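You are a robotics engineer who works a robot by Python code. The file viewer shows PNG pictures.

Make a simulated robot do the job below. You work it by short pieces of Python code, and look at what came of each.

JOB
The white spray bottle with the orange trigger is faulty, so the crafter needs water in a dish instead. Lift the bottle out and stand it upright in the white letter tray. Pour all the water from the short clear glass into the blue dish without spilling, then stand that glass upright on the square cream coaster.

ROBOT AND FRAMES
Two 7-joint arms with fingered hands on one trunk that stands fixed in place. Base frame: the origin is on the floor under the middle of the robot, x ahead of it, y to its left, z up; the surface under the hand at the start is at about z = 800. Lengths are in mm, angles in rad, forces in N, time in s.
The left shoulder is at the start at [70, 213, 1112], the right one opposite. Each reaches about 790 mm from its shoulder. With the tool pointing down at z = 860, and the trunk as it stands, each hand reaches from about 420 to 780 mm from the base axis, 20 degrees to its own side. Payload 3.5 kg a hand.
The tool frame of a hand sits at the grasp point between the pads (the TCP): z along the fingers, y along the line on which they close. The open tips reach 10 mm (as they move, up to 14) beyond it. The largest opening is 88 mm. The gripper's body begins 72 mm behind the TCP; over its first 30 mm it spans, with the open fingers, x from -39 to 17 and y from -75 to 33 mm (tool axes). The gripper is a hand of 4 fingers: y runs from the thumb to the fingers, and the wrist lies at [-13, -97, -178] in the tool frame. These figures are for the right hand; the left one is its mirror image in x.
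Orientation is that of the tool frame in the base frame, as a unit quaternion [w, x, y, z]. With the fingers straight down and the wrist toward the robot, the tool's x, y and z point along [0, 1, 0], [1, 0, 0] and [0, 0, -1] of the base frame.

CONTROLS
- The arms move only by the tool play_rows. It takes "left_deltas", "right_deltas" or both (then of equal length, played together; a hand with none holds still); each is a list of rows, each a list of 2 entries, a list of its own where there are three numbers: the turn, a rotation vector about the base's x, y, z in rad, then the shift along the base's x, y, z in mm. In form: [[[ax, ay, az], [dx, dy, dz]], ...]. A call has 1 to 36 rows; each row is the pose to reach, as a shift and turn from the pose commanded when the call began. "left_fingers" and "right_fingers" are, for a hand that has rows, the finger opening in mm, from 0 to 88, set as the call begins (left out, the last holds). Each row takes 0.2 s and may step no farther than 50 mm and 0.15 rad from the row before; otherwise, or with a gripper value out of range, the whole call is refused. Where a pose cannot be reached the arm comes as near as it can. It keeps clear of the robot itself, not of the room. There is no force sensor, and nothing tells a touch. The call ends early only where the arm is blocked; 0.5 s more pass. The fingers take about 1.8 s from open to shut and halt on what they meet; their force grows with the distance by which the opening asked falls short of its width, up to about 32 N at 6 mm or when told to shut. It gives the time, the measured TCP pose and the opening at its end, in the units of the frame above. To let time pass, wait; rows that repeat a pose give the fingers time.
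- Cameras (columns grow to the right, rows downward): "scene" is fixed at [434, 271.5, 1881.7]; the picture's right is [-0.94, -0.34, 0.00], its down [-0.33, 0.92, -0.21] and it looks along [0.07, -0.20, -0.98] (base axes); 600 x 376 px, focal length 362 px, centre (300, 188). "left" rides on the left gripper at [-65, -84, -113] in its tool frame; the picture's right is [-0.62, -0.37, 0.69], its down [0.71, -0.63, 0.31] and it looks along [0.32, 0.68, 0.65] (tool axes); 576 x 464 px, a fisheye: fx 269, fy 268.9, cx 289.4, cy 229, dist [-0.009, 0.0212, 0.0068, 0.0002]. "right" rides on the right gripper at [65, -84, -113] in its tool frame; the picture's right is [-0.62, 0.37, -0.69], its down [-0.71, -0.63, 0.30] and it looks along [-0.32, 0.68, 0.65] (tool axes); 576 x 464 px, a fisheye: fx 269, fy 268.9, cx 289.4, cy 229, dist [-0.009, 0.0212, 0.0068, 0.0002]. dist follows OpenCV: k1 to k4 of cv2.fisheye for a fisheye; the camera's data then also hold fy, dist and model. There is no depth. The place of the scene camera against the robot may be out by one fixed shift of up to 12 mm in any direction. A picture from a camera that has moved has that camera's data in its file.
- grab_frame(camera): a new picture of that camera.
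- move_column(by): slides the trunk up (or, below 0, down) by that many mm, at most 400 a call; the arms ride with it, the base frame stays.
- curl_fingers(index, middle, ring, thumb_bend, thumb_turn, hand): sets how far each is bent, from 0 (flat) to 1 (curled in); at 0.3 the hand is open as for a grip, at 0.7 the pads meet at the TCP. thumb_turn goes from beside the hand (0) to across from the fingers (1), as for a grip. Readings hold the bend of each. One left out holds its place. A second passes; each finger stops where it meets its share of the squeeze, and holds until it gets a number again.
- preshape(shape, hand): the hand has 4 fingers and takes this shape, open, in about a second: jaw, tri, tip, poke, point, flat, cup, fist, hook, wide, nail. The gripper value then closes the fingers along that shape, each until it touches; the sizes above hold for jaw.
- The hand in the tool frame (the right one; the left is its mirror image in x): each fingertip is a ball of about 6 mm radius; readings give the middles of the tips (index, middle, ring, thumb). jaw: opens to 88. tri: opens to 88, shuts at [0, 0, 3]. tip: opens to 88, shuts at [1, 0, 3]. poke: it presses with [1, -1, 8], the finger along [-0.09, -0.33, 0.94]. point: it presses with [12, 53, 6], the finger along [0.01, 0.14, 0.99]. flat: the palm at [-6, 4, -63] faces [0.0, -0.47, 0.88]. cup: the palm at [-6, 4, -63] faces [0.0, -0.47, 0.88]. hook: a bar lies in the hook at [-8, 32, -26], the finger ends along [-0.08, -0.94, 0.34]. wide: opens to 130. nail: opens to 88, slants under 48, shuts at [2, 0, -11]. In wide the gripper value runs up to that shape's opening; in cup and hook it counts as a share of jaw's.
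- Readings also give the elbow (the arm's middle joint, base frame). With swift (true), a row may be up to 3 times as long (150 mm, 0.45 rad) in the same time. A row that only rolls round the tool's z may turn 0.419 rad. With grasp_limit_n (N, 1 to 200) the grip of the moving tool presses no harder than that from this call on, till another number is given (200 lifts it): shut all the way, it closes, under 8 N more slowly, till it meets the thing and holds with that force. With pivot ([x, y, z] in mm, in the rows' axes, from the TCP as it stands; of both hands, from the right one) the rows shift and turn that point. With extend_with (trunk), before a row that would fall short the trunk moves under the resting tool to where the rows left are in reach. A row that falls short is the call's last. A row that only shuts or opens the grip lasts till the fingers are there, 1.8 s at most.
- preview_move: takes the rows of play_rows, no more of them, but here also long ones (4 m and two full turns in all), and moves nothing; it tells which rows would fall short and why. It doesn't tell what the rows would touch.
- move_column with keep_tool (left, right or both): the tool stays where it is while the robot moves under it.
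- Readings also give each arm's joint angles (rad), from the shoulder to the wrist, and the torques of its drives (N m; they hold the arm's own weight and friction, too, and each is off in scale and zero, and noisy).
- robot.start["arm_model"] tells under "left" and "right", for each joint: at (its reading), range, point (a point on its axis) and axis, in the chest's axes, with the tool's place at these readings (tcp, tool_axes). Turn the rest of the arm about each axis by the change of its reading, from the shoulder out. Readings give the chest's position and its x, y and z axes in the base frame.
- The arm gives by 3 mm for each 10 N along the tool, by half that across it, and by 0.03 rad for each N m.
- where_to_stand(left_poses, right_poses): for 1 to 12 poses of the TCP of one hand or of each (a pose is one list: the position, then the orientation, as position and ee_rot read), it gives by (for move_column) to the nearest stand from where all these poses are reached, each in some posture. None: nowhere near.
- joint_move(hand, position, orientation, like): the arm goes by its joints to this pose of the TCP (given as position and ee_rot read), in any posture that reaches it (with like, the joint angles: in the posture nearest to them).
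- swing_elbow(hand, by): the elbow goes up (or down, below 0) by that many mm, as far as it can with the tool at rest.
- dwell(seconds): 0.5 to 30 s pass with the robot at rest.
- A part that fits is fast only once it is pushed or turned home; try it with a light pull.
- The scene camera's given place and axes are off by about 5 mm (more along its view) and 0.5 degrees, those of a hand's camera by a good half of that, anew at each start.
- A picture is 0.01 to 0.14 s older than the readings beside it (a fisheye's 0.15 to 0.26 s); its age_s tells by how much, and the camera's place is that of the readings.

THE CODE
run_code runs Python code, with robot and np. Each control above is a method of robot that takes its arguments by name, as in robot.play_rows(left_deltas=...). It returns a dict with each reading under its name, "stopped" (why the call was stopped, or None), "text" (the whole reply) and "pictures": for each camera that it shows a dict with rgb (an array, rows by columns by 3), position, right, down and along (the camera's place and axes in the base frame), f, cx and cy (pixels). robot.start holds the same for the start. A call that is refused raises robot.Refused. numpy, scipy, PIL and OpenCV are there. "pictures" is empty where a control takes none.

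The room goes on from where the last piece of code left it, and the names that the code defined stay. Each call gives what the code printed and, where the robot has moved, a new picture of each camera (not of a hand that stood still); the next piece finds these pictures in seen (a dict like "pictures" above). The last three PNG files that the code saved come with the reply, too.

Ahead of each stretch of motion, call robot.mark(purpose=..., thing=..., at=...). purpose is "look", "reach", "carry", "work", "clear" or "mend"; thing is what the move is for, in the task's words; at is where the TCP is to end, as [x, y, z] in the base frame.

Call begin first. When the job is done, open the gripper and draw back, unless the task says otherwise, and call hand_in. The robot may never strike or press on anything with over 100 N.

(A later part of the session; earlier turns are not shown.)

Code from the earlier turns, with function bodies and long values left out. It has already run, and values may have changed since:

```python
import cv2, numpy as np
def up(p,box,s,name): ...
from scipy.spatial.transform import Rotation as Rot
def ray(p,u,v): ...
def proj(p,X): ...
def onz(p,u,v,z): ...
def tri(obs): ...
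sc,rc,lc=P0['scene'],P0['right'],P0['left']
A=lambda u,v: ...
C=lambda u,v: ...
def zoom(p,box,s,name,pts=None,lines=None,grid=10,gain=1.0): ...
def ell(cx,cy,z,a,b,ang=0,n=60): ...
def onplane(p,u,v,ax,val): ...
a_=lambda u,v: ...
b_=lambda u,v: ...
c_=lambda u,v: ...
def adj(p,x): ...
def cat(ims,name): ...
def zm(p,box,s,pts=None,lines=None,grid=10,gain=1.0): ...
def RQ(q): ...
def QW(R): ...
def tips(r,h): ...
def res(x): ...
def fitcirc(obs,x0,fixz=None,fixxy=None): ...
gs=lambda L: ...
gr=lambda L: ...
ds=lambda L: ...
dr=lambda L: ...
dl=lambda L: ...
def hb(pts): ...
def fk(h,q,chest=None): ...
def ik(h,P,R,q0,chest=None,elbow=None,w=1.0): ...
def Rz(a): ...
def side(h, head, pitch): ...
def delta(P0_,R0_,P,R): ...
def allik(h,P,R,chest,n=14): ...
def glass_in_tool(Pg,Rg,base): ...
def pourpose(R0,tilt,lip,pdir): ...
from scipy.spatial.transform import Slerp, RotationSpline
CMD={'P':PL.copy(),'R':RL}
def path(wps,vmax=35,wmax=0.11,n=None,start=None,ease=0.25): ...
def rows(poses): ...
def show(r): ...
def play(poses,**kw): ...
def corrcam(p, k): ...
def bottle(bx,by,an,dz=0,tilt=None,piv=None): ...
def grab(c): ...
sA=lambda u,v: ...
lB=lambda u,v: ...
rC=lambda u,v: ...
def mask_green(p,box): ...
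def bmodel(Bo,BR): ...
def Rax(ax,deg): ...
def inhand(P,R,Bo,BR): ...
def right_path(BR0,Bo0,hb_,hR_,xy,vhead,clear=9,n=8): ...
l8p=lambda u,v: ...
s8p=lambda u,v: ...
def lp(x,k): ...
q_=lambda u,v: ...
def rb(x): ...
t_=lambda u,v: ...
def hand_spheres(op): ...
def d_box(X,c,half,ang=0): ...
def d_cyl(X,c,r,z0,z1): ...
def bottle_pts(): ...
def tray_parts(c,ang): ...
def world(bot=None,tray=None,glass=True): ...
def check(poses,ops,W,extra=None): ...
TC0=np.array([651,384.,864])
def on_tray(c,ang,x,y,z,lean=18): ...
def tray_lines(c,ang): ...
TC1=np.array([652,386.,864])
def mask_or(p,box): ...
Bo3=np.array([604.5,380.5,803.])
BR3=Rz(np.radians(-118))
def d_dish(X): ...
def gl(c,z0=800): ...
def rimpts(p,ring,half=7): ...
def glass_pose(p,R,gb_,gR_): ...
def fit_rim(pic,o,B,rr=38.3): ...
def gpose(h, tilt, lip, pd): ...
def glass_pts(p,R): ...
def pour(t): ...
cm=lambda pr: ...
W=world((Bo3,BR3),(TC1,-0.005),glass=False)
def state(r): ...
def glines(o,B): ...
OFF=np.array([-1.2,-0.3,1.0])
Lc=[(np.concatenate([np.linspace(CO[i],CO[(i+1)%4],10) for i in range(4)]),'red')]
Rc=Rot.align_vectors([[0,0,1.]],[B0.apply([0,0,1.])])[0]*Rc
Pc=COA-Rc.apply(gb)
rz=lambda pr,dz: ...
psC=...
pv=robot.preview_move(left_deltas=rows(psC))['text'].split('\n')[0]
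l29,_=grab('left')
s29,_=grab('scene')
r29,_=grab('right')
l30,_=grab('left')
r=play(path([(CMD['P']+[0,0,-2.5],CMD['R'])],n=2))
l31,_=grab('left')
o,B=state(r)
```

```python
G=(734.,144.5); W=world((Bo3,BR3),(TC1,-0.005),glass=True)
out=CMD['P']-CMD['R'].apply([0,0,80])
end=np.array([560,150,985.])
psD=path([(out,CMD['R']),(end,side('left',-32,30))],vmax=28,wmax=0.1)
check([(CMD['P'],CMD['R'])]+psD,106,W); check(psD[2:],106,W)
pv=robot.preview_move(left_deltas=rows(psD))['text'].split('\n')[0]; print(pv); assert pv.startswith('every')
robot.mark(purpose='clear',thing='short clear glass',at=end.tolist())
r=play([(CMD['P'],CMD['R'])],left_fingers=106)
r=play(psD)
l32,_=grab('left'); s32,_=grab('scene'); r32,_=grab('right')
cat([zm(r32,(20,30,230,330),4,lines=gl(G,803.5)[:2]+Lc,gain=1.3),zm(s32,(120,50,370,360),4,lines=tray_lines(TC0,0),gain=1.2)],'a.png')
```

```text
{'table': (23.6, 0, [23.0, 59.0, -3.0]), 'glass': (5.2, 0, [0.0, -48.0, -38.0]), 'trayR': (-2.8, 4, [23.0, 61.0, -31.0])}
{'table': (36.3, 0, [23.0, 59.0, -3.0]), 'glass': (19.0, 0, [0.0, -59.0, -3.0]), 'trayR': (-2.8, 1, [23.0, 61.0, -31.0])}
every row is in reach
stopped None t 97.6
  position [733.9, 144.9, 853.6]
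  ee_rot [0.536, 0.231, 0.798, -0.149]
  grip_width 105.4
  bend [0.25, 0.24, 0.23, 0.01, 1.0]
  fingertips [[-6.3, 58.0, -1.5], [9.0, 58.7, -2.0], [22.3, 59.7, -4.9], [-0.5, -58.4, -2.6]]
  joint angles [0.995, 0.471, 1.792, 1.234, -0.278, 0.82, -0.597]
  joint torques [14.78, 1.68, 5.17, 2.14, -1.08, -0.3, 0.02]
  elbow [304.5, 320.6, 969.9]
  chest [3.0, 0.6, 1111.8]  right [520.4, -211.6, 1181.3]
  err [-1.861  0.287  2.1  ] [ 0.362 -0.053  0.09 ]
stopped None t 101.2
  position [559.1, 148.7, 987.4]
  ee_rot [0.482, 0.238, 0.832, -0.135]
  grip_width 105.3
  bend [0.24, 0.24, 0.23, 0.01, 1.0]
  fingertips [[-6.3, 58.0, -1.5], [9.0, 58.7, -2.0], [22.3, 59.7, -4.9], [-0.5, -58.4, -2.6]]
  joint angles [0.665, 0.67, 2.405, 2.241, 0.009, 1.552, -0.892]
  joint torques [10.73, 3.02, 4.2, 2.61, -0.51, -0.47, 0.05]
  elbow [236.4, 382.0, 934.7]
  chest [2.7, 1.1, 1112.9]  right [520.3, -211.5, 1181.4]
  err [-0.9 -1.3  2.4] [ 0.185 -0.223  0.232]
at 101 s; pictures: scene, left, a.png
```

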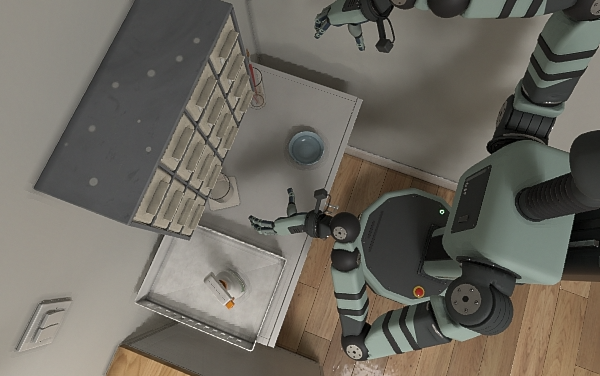

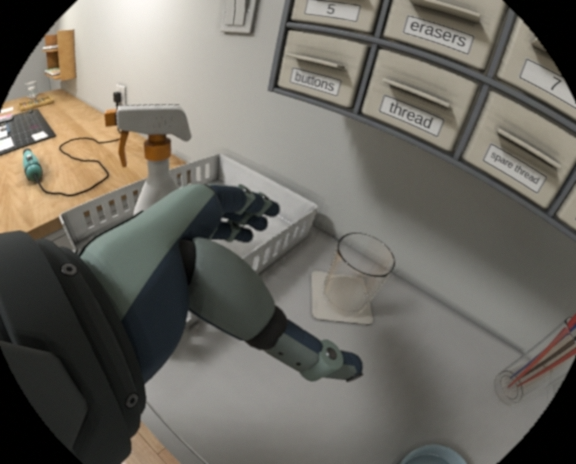

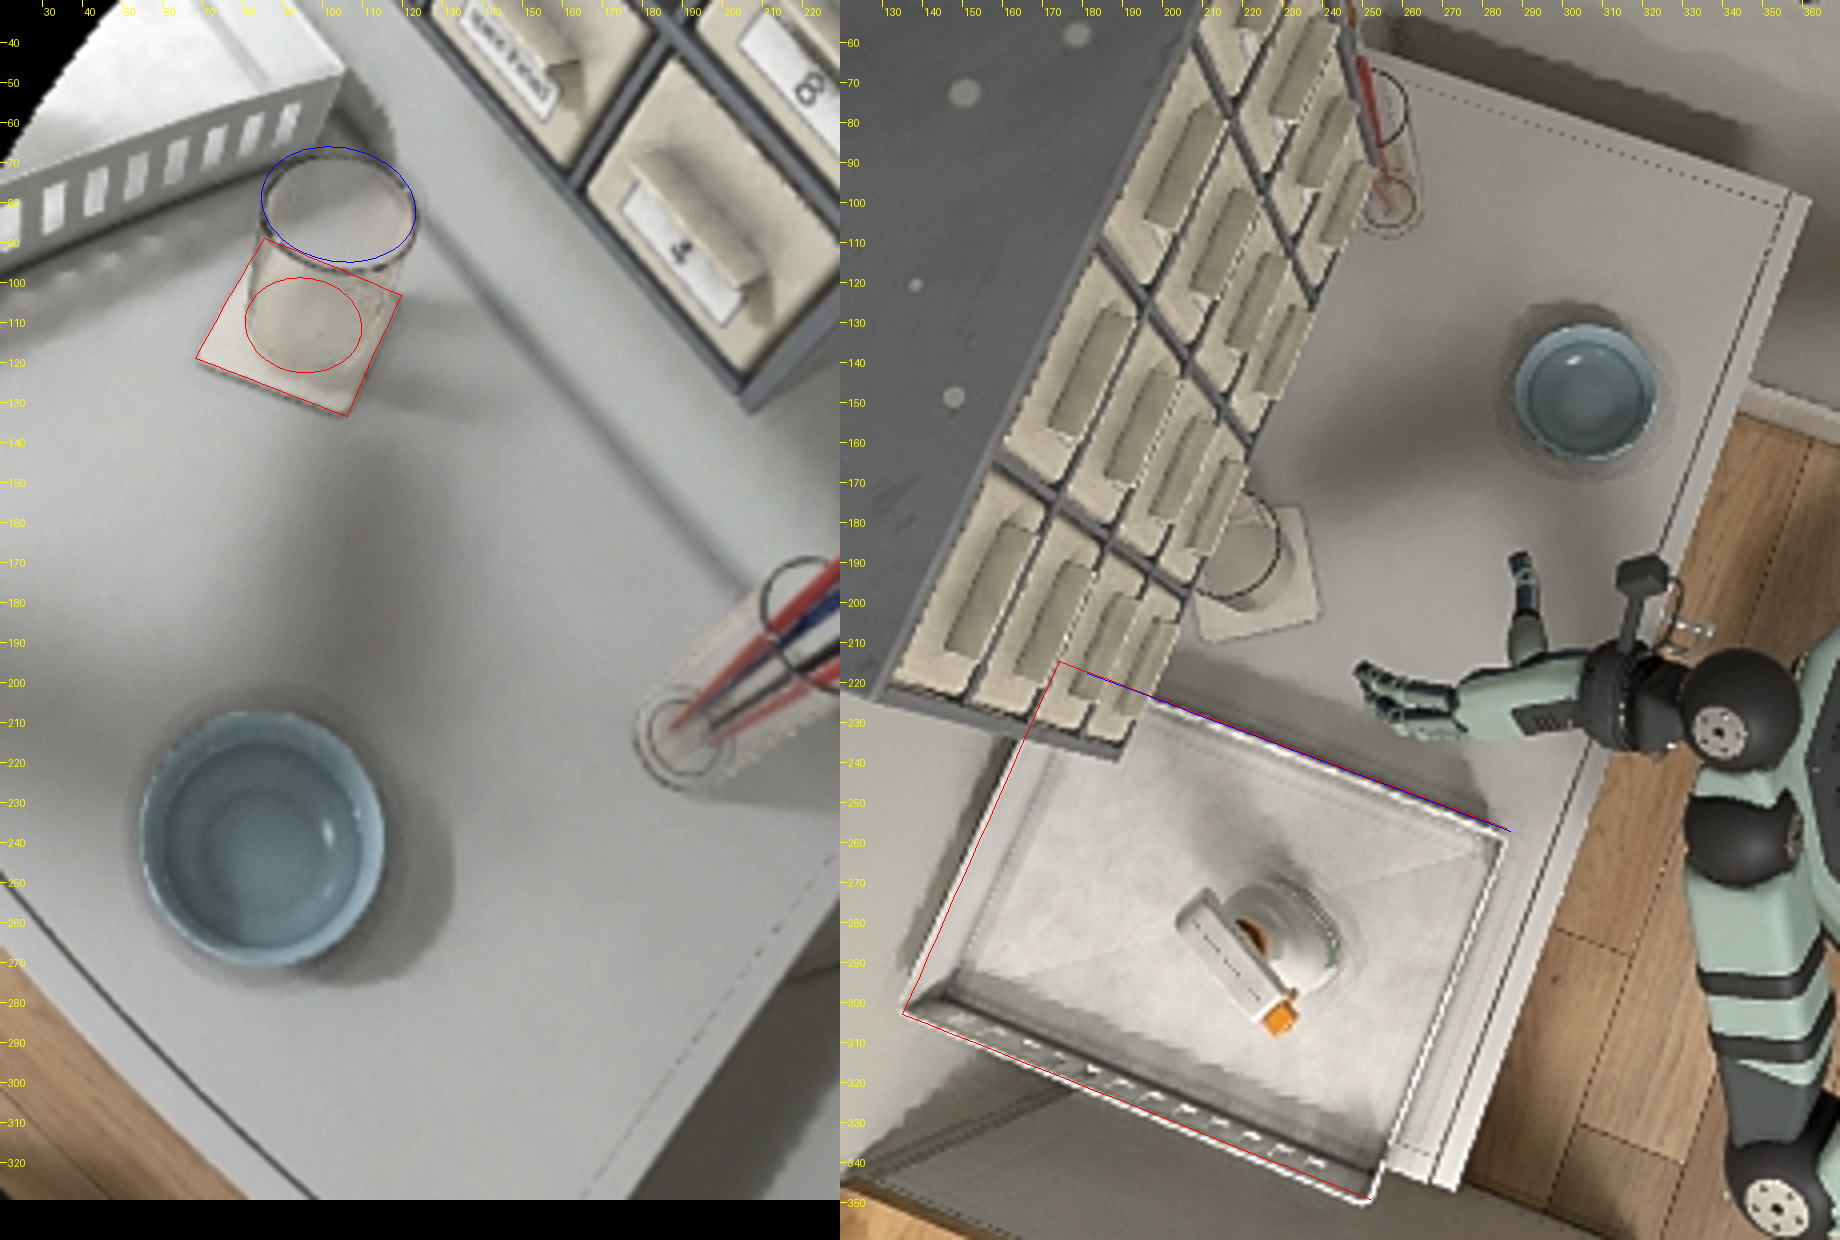

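```python
def shift(a,b,box):
    f=lambda p:cv2.GaussianBlur(p['rgb'][box[1]:box[3],box[0]:box[2]].astype(np.float32).mean(2),(3,3),0)
    M=np.eye(2,3,dtype=np.float32); cv2.findTransformECC(f(a),f(b),M,cv2.MOTION_TRANSLATION); return M[:,2].round(2)
for n_,box in dict(trayBL=(128,288,160,315),trayFL=(232,335,258,358),bottle=(198,265,250,312)).items(): print(n_,'since before the retreat',shift(s29,s32,box))
for n_,box in dict(trayBL=(128,288,160,315),trayFL=(232,335,258,358),dish=(283,125,330,170),brushes=(245,60,272,112),drawers=(160,60,230,160)).items(): print(n_,'since start',shift(sc,s32,box))
print('tray now',onz(s32,135.6,302.8,864),onz(s32,251,350.3,864))
cat([zm(l32,(290,215,420,335),6,lines=Lc,gain=1.3),zm(l32,(50,85,230,270),4,lines=bmodel(Bo3,BR3)[4:],gain=1.1)],'a.png')
```

```text
trayBL since before the retreat [0.02 0.01]
trayFL since before the retreat [ 0.01 -0.05]
bottle since before the retreat [-0.03  0.02]
trayBL since start [-0.51 -0.12]
trayFL since start [-0.83  0.91]
dish since start [-0.68 -0.36]
brushes since start [-0.34 -0.37]
drawers since start [0.02 0.03]
tray now [819.278 510.181 864.   ] [483.867 513.777 864.   ]
at 101 s; pictures: a.png
```

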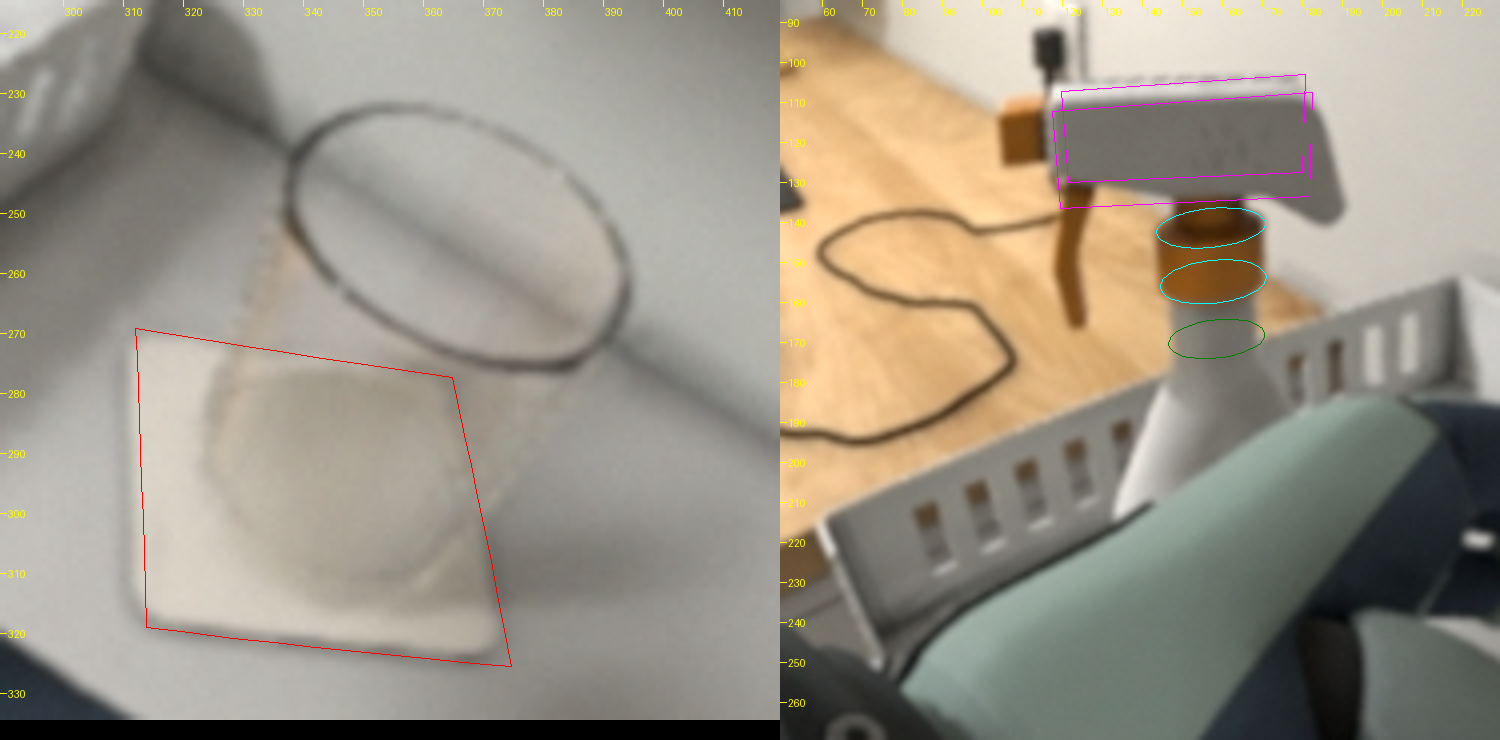

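Request:
hand_in()

```text
Handed in.
```

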